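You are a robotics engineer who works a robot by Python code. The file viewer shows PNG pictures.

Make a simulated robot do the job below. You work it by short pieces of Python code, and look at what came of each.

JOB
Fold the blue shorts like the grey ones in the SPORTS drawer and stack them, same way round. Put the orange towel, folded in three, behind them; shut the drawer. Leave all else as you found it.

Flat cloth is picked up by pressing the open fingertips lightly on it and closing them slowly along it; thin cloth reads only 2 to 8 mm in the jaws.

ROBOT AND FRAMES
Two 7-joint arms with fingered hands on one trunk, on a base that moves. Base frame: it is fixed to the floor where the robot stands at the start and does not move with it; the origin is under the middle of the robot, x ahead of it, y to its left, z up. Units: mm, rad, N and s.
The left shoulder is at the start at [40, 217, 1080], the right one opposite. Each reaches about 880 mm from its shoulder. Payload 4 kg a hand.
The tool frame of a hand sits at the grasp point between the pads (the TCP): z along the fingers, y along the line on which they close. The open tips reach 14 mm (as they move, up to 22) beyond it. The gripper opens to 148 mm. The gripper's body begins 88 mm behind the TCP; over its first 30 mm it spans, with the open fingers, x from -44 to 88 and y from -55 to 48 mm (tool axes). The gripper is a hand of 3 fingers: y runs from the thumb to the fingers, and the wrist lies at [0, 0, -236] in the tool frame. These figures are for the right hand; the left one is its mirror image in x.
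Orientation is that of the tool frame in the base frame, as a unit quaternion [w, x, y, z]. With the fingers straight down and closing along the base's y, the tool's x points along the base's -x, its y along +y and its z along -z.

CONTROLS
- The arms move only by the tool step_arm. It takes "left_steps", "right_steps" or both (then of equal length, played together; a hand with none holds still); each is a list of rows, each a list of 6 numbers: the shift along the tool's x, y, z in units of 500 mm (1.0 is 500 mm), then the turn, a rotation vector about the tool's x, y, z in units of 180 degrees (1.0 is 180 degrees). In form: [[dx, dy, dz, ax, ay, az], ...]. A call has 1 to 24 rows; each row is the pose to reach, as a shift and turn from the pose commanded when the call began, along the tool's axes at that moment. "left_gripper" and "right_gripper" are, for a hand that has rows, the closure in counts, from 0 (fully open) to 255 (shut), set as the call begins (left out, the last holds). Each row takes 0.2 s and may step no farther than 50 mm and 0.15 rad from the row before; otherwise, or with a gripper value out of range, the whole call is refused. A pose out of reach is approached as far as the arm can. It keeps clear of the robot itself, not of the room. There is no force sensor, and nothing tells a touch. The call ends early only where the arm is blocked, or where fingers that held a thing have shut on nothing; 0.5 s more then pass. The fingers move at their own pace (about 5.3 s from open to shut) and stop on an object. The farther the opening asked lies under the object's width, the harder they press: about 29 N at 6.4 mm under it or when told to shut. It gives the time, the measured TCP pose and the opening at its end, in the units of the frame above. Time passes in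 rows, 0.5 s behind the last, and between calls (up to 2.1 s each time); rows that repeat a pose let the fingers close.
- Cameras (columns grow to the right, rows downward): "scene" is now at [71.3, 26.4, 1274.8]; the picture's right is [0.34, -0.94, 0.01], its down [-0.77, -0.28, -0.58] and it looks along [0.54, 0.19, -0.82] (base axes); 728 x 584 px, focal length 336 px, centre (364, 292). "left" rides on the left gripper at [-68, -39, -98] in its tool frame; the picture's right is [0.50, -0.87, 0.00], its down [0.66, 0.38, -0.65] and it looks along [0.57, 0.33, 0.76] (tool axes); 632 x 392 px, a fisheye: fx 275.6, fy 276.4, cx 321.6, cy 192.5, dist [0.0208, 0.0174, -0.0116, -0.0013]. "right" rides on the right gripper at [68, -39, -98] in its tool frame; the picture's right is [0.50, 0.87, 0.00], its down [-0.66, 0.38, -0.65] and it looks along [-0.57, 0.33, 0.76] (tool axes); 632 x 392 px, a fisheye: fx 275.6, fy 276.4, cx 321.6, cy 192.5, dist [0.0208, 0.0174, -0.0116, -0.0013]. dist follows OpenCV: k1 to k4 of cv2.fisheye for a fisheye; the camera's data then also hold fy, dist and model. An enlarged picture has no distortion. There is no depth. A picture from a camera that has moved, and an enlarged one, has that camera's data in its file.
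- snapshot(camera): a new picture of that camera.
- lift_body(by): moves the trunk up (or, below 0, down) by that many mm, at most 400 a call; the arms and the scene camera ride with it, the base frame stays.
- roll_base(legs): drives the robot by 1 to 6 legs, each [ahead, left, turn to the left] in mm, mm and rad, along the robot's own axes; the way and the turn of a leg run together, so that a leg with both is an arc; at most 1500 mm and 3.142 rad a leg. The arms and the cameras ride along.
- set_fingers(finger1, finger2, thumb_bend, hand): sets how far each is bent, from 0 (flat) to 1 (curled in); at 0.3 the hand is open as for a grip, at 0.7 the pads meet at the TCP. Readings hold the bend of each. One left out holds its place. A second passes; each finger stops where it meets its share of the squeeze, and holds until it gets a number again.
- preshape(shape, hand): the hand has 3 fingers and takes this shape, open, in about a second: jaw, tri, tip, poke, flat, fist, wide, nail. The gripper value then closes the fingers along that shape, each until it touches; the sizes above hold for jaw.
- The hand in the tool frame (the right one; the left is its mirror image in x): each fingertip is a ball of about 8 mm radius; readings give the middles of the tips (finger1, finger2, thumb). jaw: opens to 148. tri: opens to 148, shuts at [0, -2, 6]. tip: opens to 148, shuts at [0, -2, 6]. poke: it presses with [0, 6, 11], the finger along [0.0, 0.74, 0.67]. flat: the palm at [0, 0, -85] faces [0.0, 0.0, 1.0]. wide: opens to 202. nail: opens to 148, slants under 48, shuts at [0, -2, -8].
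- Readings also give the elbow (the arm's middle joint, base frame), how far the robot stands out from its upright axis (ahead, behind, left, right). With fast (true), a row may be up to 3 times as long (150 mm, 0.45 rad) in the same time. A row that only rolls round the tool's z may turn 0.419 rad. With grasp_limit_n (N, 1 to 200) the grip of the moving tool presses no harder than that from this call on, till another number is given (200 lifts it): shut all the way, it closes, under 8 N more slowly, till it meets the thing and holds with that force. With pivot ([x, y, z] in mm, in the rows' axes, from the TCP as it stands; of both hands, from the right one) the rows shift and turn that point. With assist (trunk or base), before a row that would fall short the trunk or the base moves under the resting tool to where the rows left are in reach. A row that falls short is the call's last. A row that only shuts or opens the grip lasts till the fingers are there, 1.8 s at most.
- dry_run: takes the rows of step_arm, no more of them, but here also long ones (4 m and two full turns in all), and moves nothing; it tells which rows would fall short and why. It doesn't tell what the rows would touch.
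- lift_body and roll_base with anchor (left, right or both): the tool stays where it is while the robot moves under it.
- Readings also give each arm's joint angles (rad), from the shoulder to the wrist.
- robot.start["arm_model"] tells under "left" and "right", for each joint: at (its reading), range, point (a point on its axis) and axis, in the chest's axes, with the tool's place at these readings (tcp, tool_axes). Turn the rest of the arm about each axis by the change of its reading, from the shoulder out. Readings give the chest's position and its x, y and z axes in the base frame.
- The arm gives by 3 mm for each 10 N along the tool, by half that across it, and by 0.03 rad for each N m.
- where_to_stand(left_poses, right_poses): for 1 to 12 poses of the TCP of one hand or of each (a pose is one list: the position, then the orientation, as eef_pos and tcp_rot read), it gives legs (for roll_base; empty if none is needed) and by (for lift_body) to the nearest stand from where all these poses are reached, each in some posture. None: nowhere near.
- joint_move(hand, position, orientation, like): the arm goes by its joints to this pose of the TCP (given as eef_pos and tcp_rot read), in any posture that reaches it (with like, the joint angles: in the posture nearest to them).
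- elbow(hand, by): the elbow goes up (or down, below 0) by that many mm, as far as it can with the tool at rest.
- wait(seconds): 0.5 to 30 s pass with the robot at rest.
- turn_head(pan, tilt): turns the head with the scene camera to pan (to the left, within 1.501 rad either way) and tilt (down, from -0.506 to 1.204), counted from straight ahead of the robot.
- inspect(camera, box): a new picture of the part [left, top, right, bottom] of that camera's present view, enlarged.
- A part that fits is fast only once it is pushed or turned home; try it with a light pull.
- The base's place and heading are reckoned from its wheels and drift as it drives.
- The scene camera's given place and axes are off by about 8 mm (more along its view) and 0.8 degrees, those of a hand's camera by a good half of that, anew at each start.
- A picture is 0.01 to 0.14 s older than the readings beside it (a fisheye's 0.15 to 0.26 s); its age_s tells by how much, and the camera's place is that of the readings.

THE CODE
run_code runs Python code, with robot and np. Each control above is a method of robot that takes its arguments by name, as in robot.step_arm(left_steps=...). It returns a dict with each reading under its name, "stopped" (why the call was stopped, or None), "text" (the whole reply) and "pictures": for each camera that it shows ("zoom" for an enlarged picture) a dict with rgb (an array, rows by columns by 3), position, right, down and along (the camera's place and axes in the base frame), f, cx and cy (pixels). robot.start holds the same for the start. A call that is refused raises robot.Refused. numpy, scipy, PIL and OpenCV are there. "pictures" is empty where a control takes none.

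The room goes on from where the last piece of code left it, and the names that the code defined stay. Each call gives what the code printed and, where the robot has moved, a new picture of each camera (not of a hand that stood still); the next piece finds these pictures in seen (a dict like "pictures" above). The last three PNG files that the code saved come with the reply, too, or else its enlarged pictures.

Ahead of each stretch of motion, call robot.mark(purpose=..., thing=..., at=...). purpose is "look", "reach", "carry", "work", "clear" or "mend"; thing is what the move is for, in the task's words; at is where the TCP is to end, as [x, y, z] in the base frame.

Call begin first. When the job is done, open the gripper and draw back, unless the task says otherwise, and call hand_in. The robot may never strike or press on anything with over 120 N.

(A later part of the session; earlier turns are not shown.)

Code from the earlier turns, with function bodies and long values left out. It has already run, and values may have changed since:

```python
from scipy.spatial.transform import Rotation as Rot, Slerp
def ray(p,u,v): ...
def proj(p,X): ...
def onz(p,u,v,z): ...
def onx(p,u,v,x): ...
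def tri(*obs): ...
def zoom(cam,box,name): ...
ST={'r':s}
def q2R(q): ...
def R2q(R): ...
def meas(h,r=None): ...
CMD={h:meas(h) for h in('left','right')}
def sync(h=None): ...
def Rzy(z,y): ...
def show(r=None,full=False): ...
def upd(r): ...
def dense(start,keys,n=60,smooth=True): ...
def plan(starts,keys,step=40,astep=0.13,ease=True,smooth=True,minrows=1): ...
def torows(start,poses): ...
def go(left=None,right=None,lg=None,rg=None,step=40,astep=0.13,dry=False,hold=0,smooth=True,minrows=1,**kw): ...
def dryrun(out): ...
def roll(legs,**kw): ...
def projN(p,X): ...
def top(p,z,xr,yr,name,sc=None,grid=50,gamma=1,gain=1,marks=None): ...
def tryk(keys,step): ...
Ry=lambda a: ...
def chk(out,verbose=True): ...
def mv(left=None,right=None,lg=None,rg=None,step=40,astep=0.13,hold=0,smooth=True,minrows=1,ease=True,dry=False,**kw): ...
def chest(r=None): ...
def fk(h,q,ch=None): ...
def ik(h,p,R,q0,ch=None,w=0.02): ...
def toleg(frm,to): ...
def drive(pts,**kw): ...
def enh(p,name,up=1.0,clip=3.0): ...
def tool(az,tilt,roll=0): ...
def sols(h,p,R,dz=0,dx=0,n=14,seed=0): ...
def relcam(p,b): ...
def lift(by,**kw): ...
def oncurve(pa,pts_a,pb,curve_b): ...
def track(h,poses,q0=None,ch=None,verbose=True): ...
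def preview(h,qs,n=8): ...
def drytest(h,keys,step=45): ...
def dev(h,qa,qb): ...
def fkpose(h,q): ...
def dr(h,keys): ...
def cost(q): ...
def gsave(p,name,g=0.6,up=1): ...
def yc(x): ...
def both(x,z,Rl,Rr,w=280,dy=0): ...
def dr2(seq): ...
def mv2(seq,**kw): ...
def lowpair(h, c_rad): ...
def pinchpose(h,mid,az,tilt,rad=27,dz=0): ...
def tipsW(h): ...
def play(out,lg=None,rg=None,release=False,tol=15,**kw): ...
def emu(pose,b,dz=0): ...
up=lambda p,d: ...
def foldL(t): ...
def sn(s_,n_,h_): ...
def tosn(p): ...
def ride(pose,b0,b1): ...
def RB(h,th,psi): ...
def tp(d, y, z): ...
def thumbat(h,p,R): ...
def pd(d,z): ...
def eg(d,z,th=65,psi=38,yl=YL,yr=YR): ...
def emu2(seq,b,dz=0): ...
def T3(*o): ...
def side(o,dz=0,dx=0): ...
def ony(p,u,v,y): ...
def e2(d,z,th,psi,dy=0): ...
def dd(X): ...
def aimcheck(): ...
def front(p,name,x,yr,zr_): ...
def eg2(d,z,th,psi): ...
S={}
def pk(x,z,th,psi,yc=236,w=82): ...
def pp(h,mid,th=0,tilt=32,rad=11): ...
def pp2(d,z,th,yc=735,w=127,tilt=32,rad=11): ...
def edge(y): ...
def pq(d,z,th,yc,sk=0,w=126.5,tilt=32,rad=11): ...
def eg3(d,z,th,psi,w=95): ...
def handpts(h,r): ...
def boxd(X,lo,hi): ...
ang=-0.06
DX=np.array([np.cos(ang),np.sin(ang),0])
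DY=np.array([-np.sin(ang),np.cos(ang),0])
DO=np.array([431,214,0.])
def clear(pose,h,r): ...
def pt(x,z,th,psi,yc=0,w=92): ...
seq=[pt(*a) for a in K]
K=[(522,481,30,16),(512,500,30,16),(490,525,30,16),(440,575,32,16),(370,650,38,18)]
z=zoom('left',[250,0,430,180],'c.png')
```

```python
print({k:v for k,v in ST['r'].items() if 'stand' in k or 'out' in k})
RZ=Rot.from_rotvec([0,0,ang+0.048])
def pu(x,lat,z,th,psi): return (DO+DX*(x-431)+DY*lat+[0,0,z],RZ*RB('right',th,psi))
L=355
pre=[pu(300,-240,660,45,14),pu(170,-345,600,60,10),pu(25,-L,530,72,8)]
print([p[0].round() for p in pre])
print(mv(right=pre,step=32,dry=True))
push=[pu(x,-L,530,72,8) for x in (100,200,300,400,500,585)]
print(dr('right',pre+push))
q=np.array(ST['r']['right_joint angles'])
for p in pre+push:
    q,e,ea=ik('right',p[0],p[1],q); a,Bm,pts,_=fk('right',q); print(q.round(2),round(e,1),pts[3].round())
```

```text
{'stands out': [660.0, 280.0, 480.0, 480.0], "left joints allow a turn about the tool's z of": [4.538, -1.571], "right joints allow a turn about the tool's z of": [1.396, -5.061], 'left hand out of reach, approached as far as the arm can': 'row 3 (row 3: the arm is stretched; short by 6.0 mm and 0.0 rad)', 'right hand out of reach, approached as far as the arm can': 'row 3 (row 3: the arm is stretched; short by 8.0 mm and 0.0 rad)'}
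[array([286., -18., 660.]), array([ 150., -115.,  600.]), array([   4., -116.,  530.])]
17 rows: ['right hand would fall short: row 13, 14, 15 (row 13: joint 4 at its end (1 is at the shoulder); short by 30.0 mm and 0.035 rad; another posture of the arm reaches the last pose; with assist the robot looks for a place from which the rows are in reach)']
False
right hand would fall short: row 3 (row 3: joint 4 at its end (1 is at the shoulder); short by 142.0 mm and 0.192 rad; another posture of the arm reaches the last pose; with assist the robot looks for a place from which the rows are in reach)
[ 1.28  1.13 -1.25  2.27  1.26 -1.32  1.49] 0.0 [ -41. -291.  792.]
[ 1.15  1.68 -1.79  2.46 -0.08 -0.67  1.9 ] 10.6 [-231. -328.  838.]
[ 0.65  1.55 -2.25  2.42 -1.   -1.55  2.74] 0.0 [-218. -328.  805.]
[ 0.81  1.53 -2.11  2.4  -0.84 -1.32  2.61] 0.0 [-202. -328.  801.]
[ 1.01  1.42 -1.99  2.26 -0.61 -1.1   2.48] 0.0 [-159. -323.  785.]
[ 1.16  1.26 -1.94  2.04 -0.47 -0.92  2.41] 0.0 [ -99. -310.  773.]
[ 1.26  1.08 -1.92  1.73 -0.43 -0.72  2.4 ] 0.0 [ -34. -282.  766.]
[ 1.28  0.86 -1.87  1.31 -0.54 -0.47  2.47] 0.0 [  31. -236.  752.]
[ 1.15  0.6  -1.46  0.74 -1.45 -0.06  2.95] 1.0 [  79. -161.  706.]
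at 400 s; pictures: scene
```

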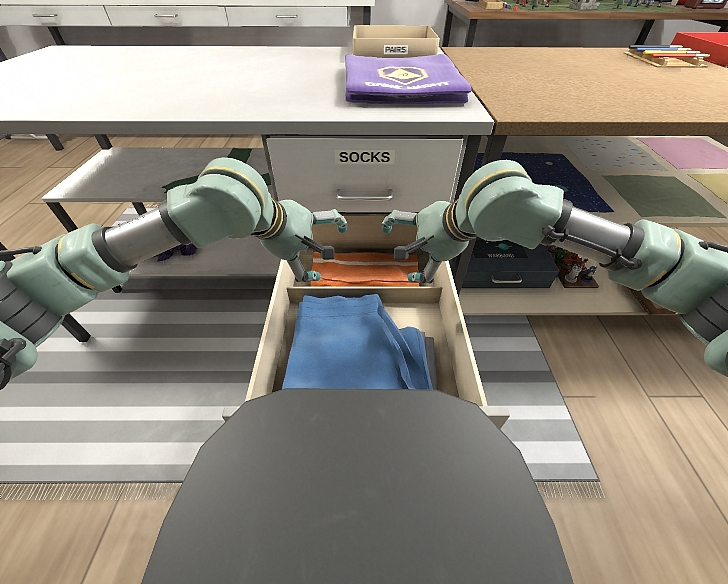

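```python
L=365
pre=[pu(345,-250,655,45,14),pu(290,-360,550,68,10),pu(150,-L,530,72,10),pu(28,-L,530,72,10)]
push=[pu(x,-L,530,th,10) for x,th in ((60,72),(150,71),(250,69),(350,67),(450,65),(575,62))]
print(mv(right=pre,step=32,dry=True))
print(mv(right=pre+push,step=45,dry=True))
q=np.array(ST['r']['right_joint angles'])
for p in pre+push:
    q,e,ea=ik('right',p[0],p[1],q); a,Bm,pts,_=fk('right',q); print(q.round(2),round(e,1),pts[3].round())
out=plan(CMD,{'right':pre},32)
print([min(clear(p,'right',45).values(),default=99) for p in out['right']])
```

```text
20 rows: ['every row is in reach']
True
31 rows: ['every row is in reach']
True
[ 1.27  1.07 -1.24  2.09  1.28 -1.24  1.34] 0.0 [ -24. -281.  787.]
[ 0.61  1.35 -1.19  2.1  -0.22 -0.67  1.96] 0.1 [-150. -317.  756.]
[ 0.33  1.53 -1.42  2.3  -0.82 -1.06  2.56] 0.0 [-202. -327.  799.]
[ 0.1   1.6  -1.67  2.38 -1.07 -1.47  2.8 ] 0.0 [-222. -328.  820.]
[ 0.16  1.59 -1.6   2.38 -1.01 -1.36  2.74] 0.0 [-218. -329.  819.]
[ 0.35  1.54 -1.44  2.31 -0.8  -1.04  2.54] 0.0 [-203. -328.  801.]
[ 0.61  1.4  -1.37  2.14 -0.5  -0.76  2.24] 0.0 [-164. -321.  768.]
[ 0.91  1.23 -1.46  1.87 -0.22 -0.57  1.97] 0.0 [ -99. -304.  748.]
[ 1.18  1.02 -1.64  1.51 -0.06 -0.37  1.84] 0.0 [ -19. -270.  751.]
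[ 1.06  0.59 -0.99  0.75  1.52 -0.41 -0.18] 0.3 [  73. -162.  694.]
[99, 99, 99, 99, 99, 99, 99, 99, 99, 99, 99, 99, 99, 99, 99, 99, 99, 99, 99, 99]
at 400 s; pictures: scene
```

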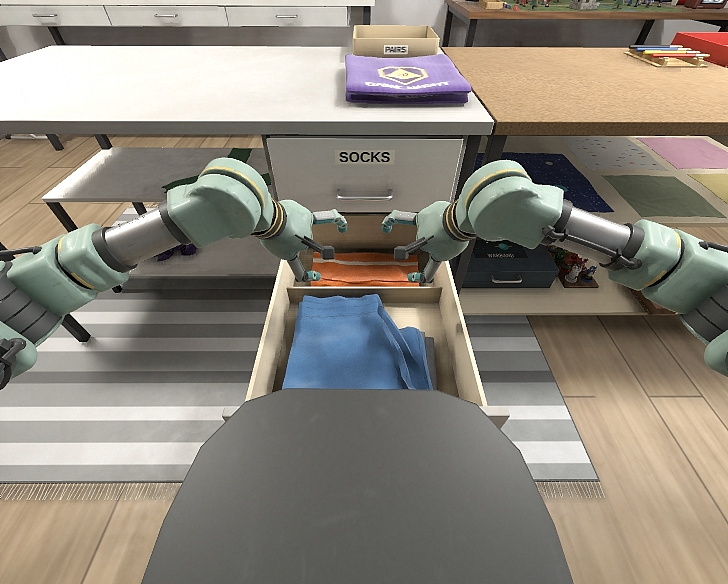

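```python
robot.mark(purpose='reach',thing='SPORTS drawer front',at=[55,236,530])
mv(right=pre,rg=255,step=34)
show(full=True)
z=zoom('scene',[260,200,500,400],'a.png'); gsave(z,'a.png',0.7); P5=z
S['right']=robot.snapshot(camera='right')['pictures']['right']; gsave(S['right'],'b.png',0.7,1.5)
```

```text
t 403.9 stopped None base [-248.8, 260.0, -0.061] trunk [-14.0, 492.0]
  left [373.1 309.7 653.6] z [ 0.567 -0.339 -0.75 ] y [ 0.786 -0.049  0.617] gap 98.4 err [-2.5  0.2  3.6] elbow [123.0, 637.0, 766.0]
    tips [[-50.8, 28.7, 6.2], [51.2, 29.1, 6.6], [0.0, -58.5, 5.5]] bend [0.43, 0.43, 0.44] q [1.29, 0.607, -1.201, 1.861, 1.372, -1.51, 1.529]
  right [   4.  -126.2  532.9] z [ 0.945  0.114 -0.306] y [ 0.31  -0.02   0.951] gap 0.0 err [-2.8 -0.   2.9] elbow [-237.0, -327.0, 824.0]
    tips [[6.1, 3.2, 6.9], [-6.9, 2.7, 5.8], [0.0, -8.2, 6.5]] bend [0.7, 0.7, 0.7] q [-0.422, 1.6, -1.112, 2.384, -1.023, -1.438, 2.775]
at 404 s; pictures: scene, right, a.png, b.png
```

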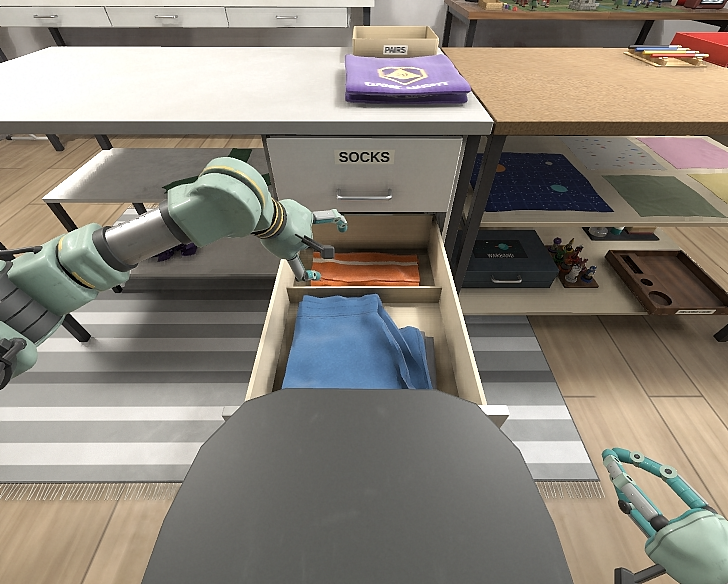

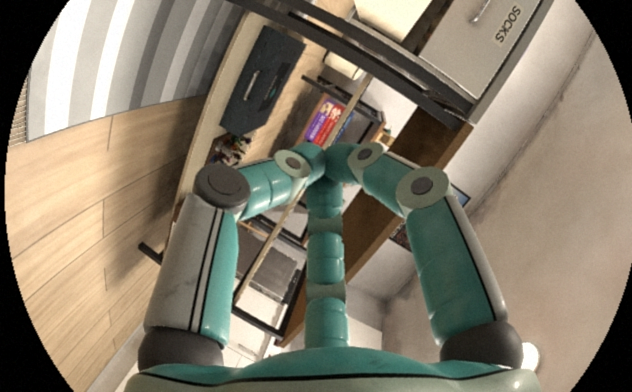

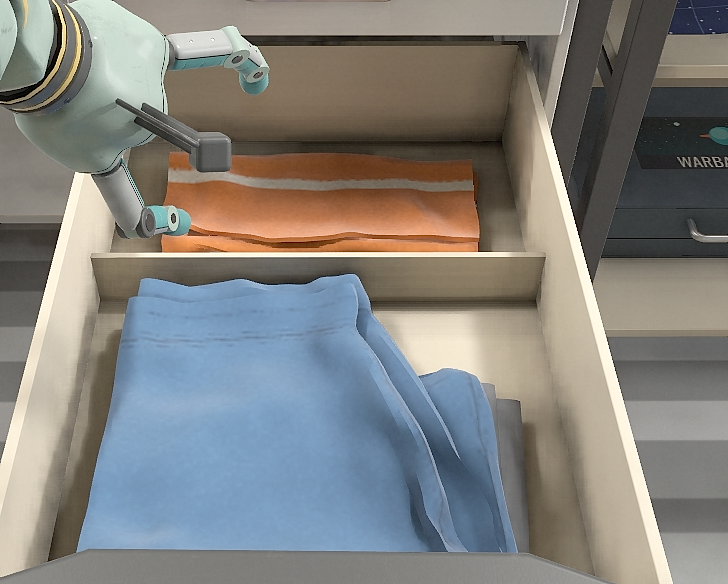

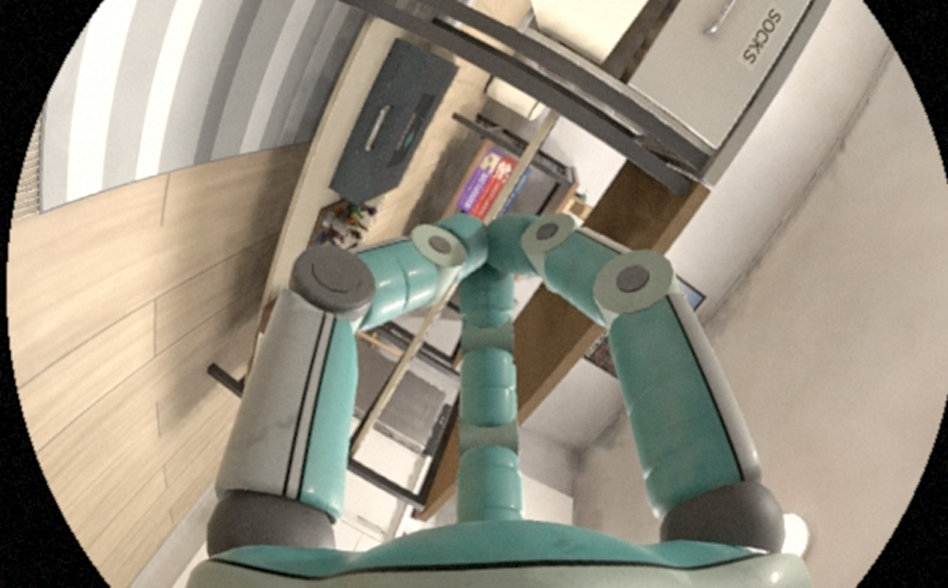

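```python
roll([[-4,362,0]]); sync(); show(full=True)
for c in ['scene','right']:
    S[c]=robot.snapshot(camera=c)['pictures'][c]
gsave(S['right'],'b.png',0.8,1.5)
z=zoom('scene',[400,110,728,560],'a.png'); P6=z
```

```text
t 406.3 stopped None base [-226.0, 619.2, -0.06] trunk [-13.0, 492.0]
  left [391.6 672.8 653.2] z [ 0.567 -0.338 -0.751] y [ 0.786 -0.048  0.616] gap 98.4 err [0. 0. 0.] elbow [141.0, 1000.0, 766.0]
    tips [[-50.8, 28.7, 6.2], [51.2, 29.1, 6.6], [0.0, -58.5, 5.5]] bend [0.43, 0.43, 0.44] q [1.288, 0.606, -1.201, 1.857, 1.372, -1.51, 1.527]
  right [ 23.1 236.8 532.3] z [ 0.945  0.117 -0.305] y [ 0.31  -0.022  0.951] gap 0.0 err [0. 0. 0.] elbow [-218.0, 36.0, 823.0]
    tips [[6.3, 3.7, 6.1], [-6.9, 2.7, 5.8], [-0.4, -8.6, 5.4]] bend [0.7, 0.7, 0.7] q [-0.422, 1.6, -1.112, 2.384, -1.023, -1.436, 2.775]
at 406 s; pictures: scene, right, left, b.png, a.png
```

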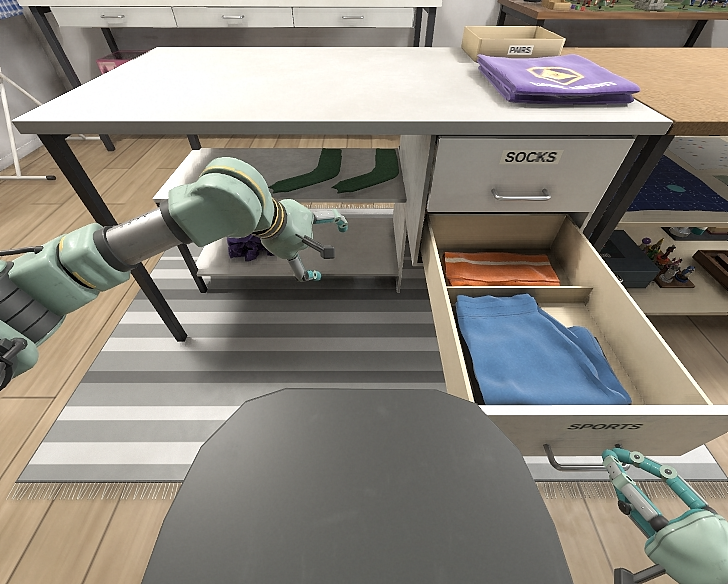

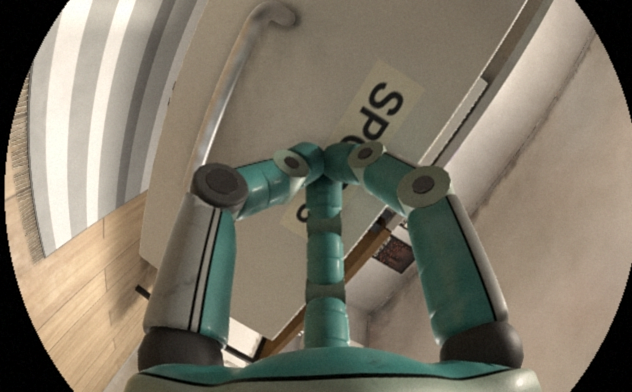

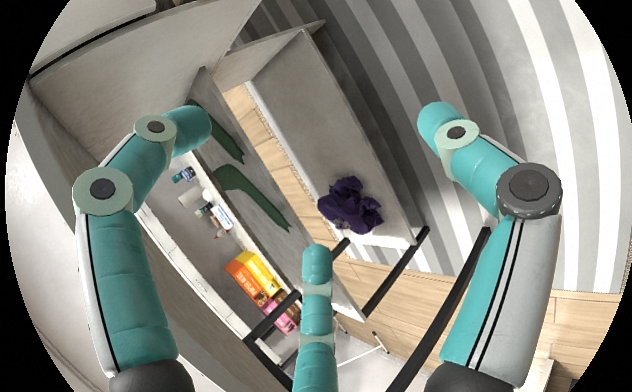

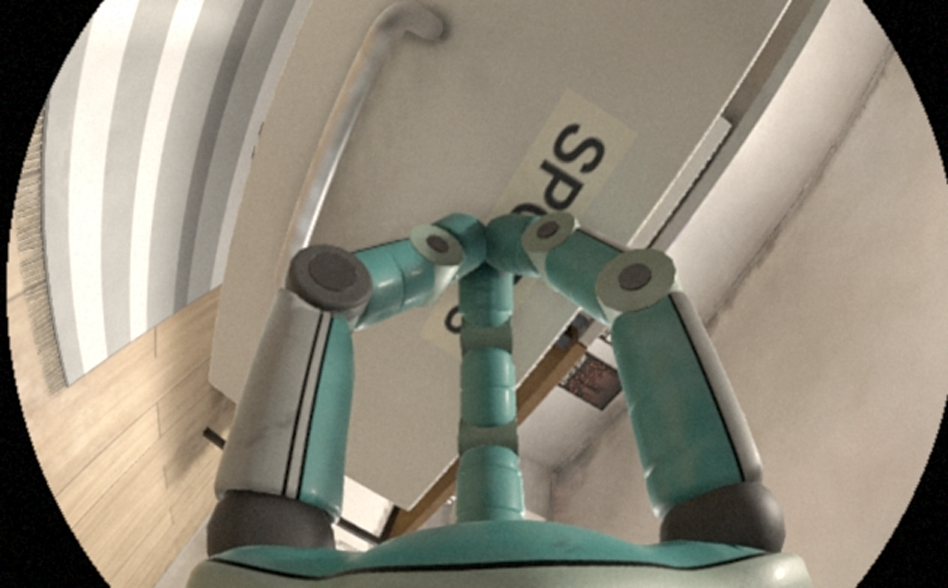

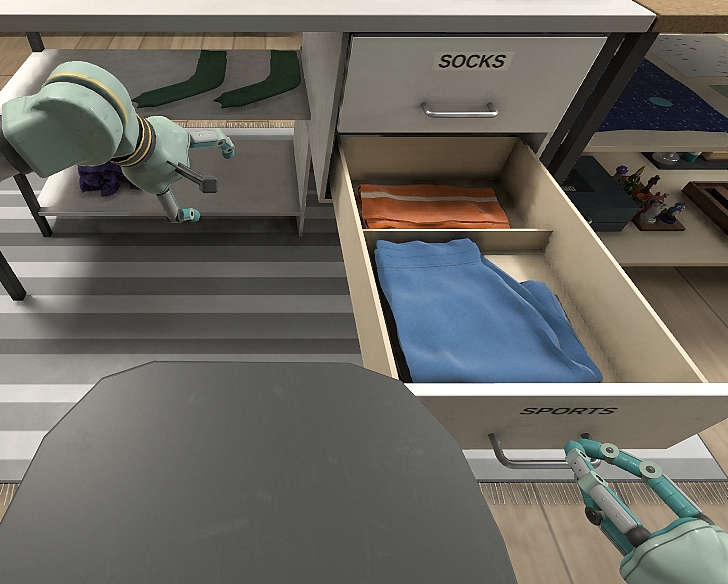

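```python
def al(X): X=np.array(X); return X.round(), round(float((X-DO)@DX+431),1), round(float((X-DO)@DY),1)
X,e=tri((P6,528,411),(S['right'],578/1.5,150/1.5)); print('S',al(X),e)
X,e=tri((P6,493,435),(S['right'],428/1.5,24/1.5)); print('post',al(X),e)
for uv in [(338,131),(553,132)]: print('socks bottom',al(onz(P6,*uv,586)))
for uv in [(352,37),(607,38)]: print('socks top',al(onz(P6,*uv,767)))
print('table edge',al(onz(P6,400,13,799)),al(onz(P6,650,14,799)))
for uv in [(420,397),(700,397)]: print('panel top',al(onz(P6,*uv,575)))
print('tcp',al(meas('right')[0]))
```

```text
S (array([ 69., 280., 538.]), 65.7, 43.7) [1.8, 1.8]
post (array([ 69., 293., 464.]), 64.9, 56.9) [1.4, 1.4]
socks bottom (array([595., 411., 586.]), 582.6, 206.7)
socks bottom (array([566.,   3., 586.]), 577.9, -202.2)
socks top (array([582., 416., 767.]), 569.6, 210.4)
socks top (array([552.,  14., 767.]), 563.7, -192.4)
table edge (array([589., 344., 799.]), 580.9, 138.9) (array([559., -41., 799.]), 574.5, -246.4)
panel top (array([ 78., 418., 575.]), 65.9, 182.1)
panel top (array([ 59., 108., 575.]), 65.6, -128.0)
tcp (array([ 23., 237., 532.]), 22.5, -1.7)
at 406 s; pictures: none, as the robot has not moved
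```

```python
robot.mark(purpose='work',thing='SPORTS drawer, shut it',at=[566,206,528])
push=[pu(x,-1,528,th,10) for x,th in ((62,72),(150,71),(250,69),(350,67),(450,65),(515,63.5),(552,62.5))]
print(mv(right=push,step=[12,24,28,28,28,24,14],dry=True))
mv(right=push,step=[12,24,28,28,28,24,14],tol=25)
show(full=True); print('tcp',al(meas('right')[0]))
z=zoom('scene',[400,120,660,320],'a.png'); P7=z
S['right']=robot.snapshot(camera='right')['pictures']['right']; gsave(S['right'],'b.png',0.8,1.5)
```

```text
25 rows: ['every row is in reach']
True
t 412.6 stopped None base [-226.0, 619.4, -0.06] trunk [-13.0, 492.0]
  left [391.4 674.2 653.6] z [ 0.569 -0.339 -0.749] y [ 0.785 -0.046  0.617] gap 98.4 err [-0.2  1.4  0.4] elbow [141.0, 1001.0, 766.0]
    tips [[-50.8, 28.7, 6.2], [51.2, 29.1, 6.6], [0.0, -58.5, 5.5]] bend [0.43, 0.43, 0.44] q [1.29, 0.607, -1.201, 1.862, 1.37, -1.511, 1.531]
  right [549.8 208.9 530.4] z [ 0.881  0.128 -0.455] y [ 0.462 -0.025  0.887] gap 6.1 err [-1.9  3.2  2.4] elbow [91.0, 195.0, 766.0]
    tips [[7.8, -2.0, 3.6], [-5.1, -1.0, 4.0], [-0.1, -12.4, 5.8]] bend [0.71, 0.72, 0.68] q [1.36, 0.618, -1.995, 0.766, 0.593, 0.099, 1.264]
tcp (array([550., 209., 530.]), 549.9, 2.0)
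at 413 s; pictures: scene, right, a.png, b.png
```

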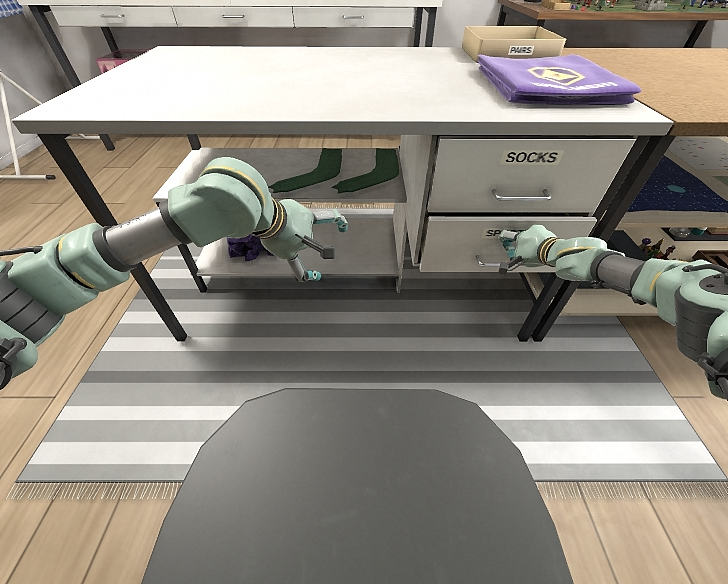

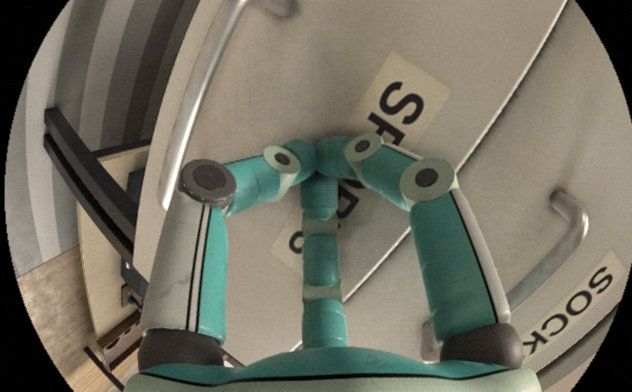

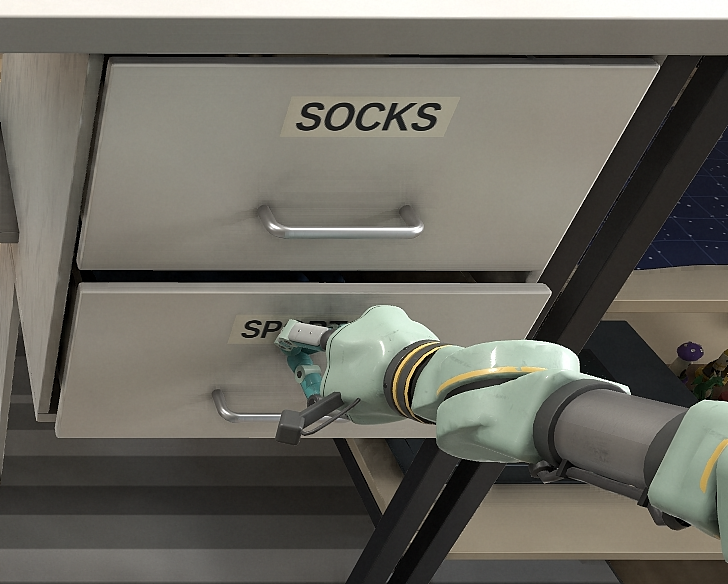

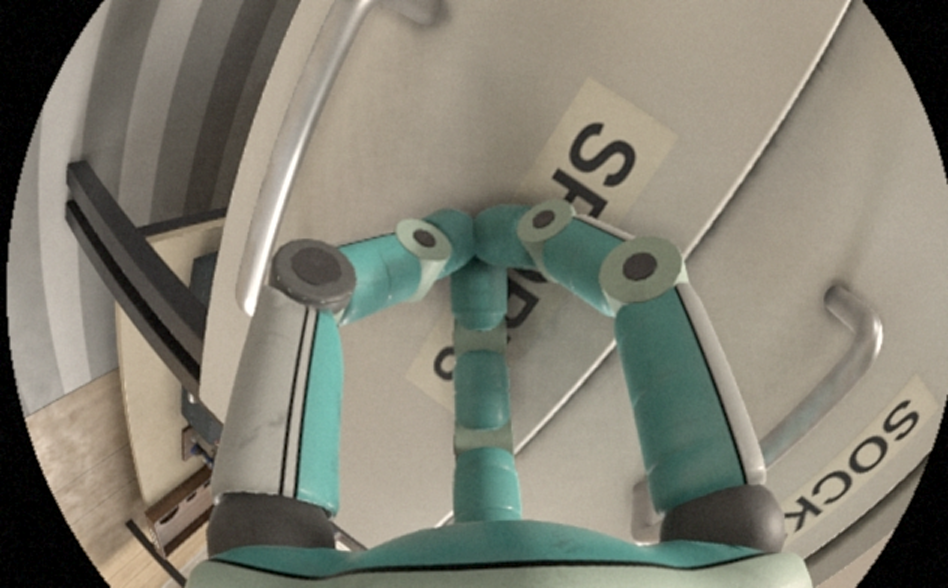

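```python
for n,a,b in [('SPORTS S',(252,329),(603,152)),('SOCKS S',(311,116),(893,422)),('SPORTS post',(217,394),(425,10)),('SOCKS post',(265,210),(838,297))]:
    X,e=tri((P7,*a),(S['right'],b[0]/1.5,b[1]/1.5)); print(n,al(X),e)
print([al(t) for t in tipsW('right')])
print(dr('right',[pu(565,-1,528,62.5,10),pu(580,-1,528,62.5,10),pu(590,-1,528,62.5,10)]))
```

```text
SPORTS S (array([555., 256., 540.]), 552.2, 49.7) [1.4, 1.4]
SOCKS S (array([589., 249., 720.]), 587.0, 43.9) [2.4, 2.4]
SPORTS post (array([554., 269., 469.]), 550.4, 62.2) [2.0, 2.0]
SOCKS post (array([584., 266., 642.]), 580.2, 61.1) [3.4, 3.4]
[(array([551., 217., 528.]), 550.8, 10.4), (array([553., 204., 527.]), 553.7, -2.3), (array([549., 210., 517.]), 549.2, 3.0)]
right hand would fall short: row 3 (row 3: the arm is stretched; short by 12.0 mm and 0.0 rad; no clear posture reaches the last pose from here; it does with the base 100.0 mm ahead and 0.0 to the left; with assist the robot looks for a place from which the rows are in reach)
at 415 s; pictures: scene
```

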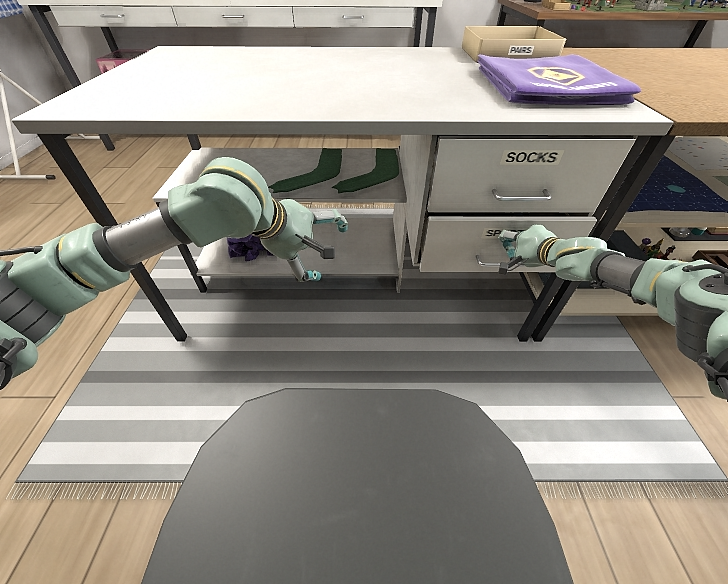

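```python
mv(right=[pu(576,-1,528,64,8)],step=6,ease=False)
show(full=True); print('tcp',al(meas('right')[0]),[al(t)[1] for t in tipsW('right')])
z=zoom('scene',[400,120,660,320],'a.png'); P8=z
```

```text
t 418.5 stopped None base [-226.1, 619.4, -0.06] trunk [-13.0, 492.0]
  left [390.9 674.2 653.9] z [ 0.569 -0.339 -0.749] y [ 0.785 -0.046  0.617] gap 98.4 err [-0.7  1.4  0.7] elbow [141.0, 1001.0, 766.0]
    tips [[-50.8, 28.7, 6.2], [51.2, 29.1, 6.6], [0.0, -58.5, 5.5]] bend [0.43, 0.43, 0.44] q [1.29, 0.607, -1.203, 1.861, 1.37, -1.51, 1.531]
  right [574.3 206.9 530.6] z [ 0.896  0.094 -0.434] y [ 0.438 -0.024  0.899] gap 7.9 err [-1.4  2.6  2.6] elbow [113.0, 238.0, 752.0]
    tips [[8.2, -2.7, 4.1], [-5.4, -1.1, 1.5], [0.3, -13.1, 5.8]] bend [0.72, 0.73, 0.67] q [1.34, 0.476, -2.126, 0.496, 0.595, 0.225, 1.347]
tcp (array([574., 207., 531.]), 574.5, 1.5) [575.8, 576.0, 573.8]
at 419 s; pictures: scene, right, a.png
```

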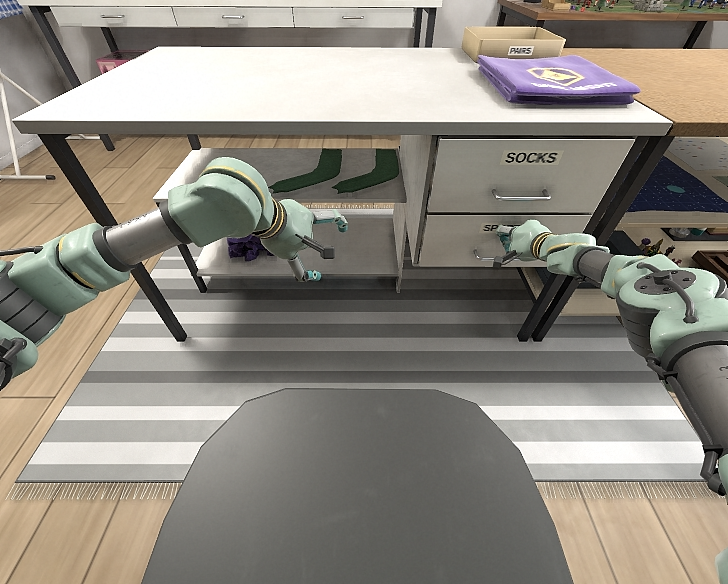

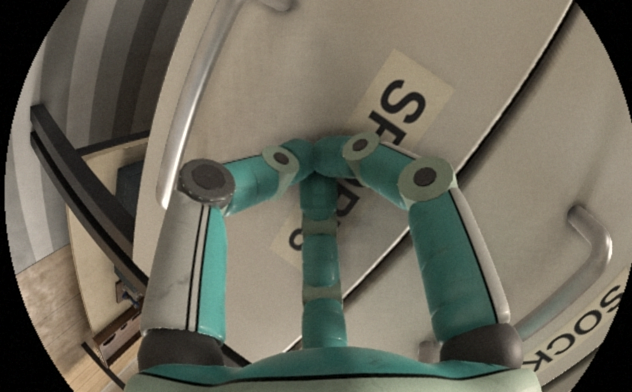

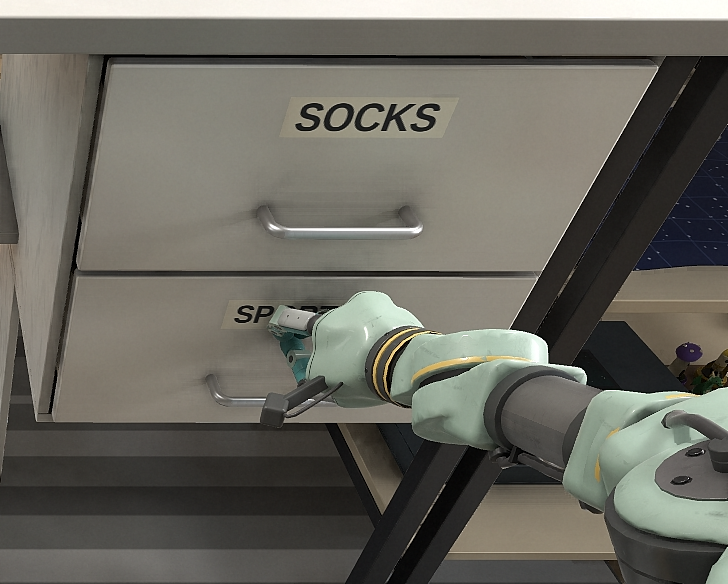

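```python
z=zoom('scene',[405,185,475,275],'a.png'); gsave(z,'a.png',0.6); Z1=z
z=zoom('scene',[560,180,630,236],'b.png'); gsave(z,'b.png',0.6); Z2=z
# fronts' left edges: the SOCKS edge, carried down, against the SPORTS edge
A=onx(P8,108,65,594); Bq=onx(P8,77,270,594); print(A.round(1),Bq.round(1),onx(P8,76,277,594).round(1),onx(P8,53,421,594).round(1))
print(onx(P8,656,66,570).round(1),onx(P8,540,271,570).round(1),onx(P8,537,278,570).round(1))
```

```text
[594.  413.1 762.3] [594.  412.1 584. ] [594.  412.  576.8] [594.  412.3 405. ]
[570.    0.3 761.2] [570.   -0.  582.5] [570.   -0.9 575.2]
at 421 s; pictures: a.png, b.png
```

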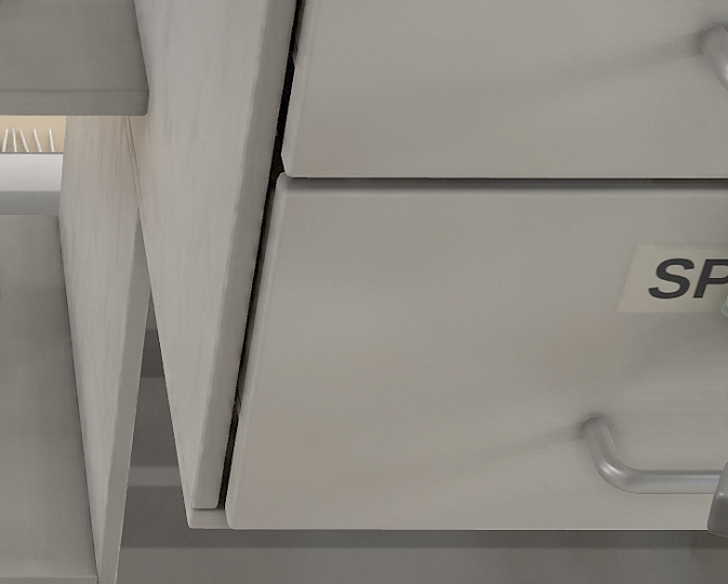

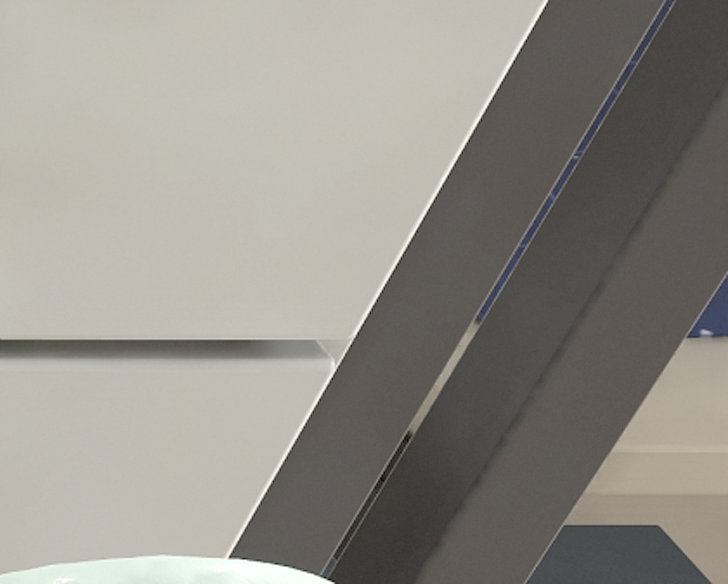

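```python
robot.mark(purpose='clear',thing='SPORTS drawer',at=[330,220,570])
mv(right=[pu(510,-1,534,64,8)],step=22,ease=False,release=True)
mv(right=[pu(330,-1,570,62,10)],rg=0,step=18,release=True)
r=upd(robot.wait(seconds=3)); show()
z=zoom('scene',[400,120,660,320],'a.png'); P9=z
print(onx(P9,76,277,594).round(1))
z=zoom('scene',[430,10,700,140],'b.png')
```

```text
t 428.7 stopped None base [-226.0, 619.4, -0.06] trunk [-13.0, 492.0]
  left [391.7 673.6 653.2] z [ 0.567 -0.338 -0.751] y [ 0.786 -0.048  0.616] gap 98.4 err [0.1 0.8 0. ] elbow [141.0, 1001.0, 766.0]
  right [330.2 219.4 571.1] z [ 0.881  0.118 -0.458] y [ 0.463 -0.024  0.886] gap 147.0 err [0.1 0.3 1.1] elbow [-110.0, 56.0, 763.0]
[594.  411.7 575. ]
at 429 s; pictures: scene, right, a.png, b.png
```

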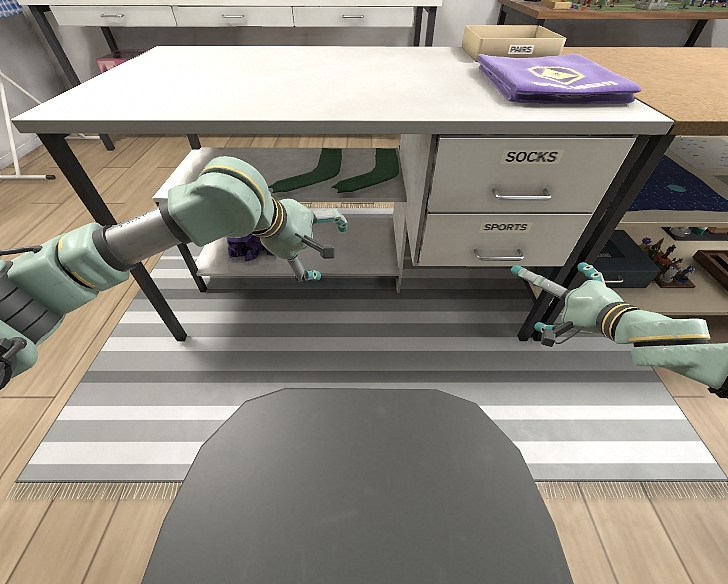

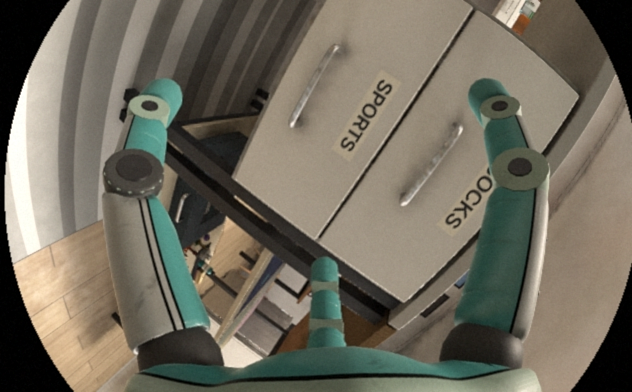

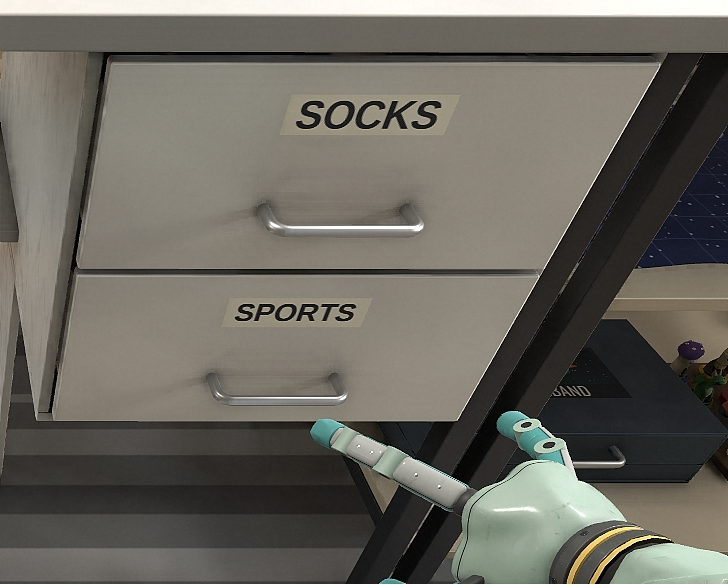

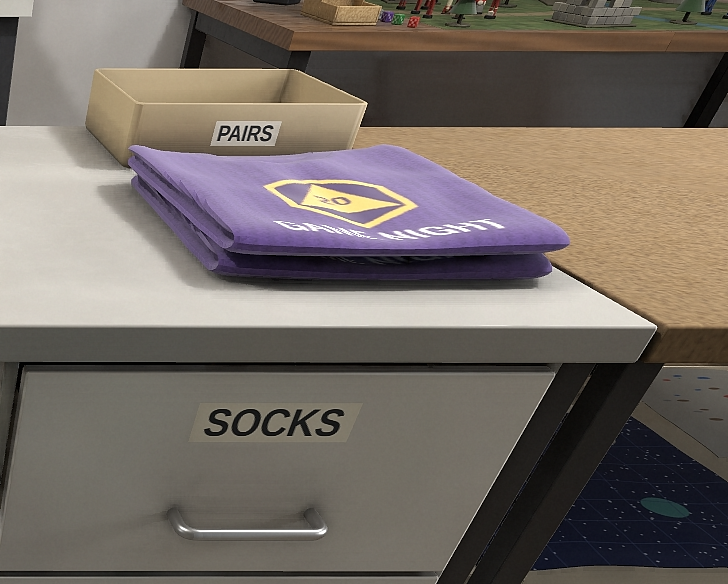

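Request:
hand_in()

```text
Handed in.
```

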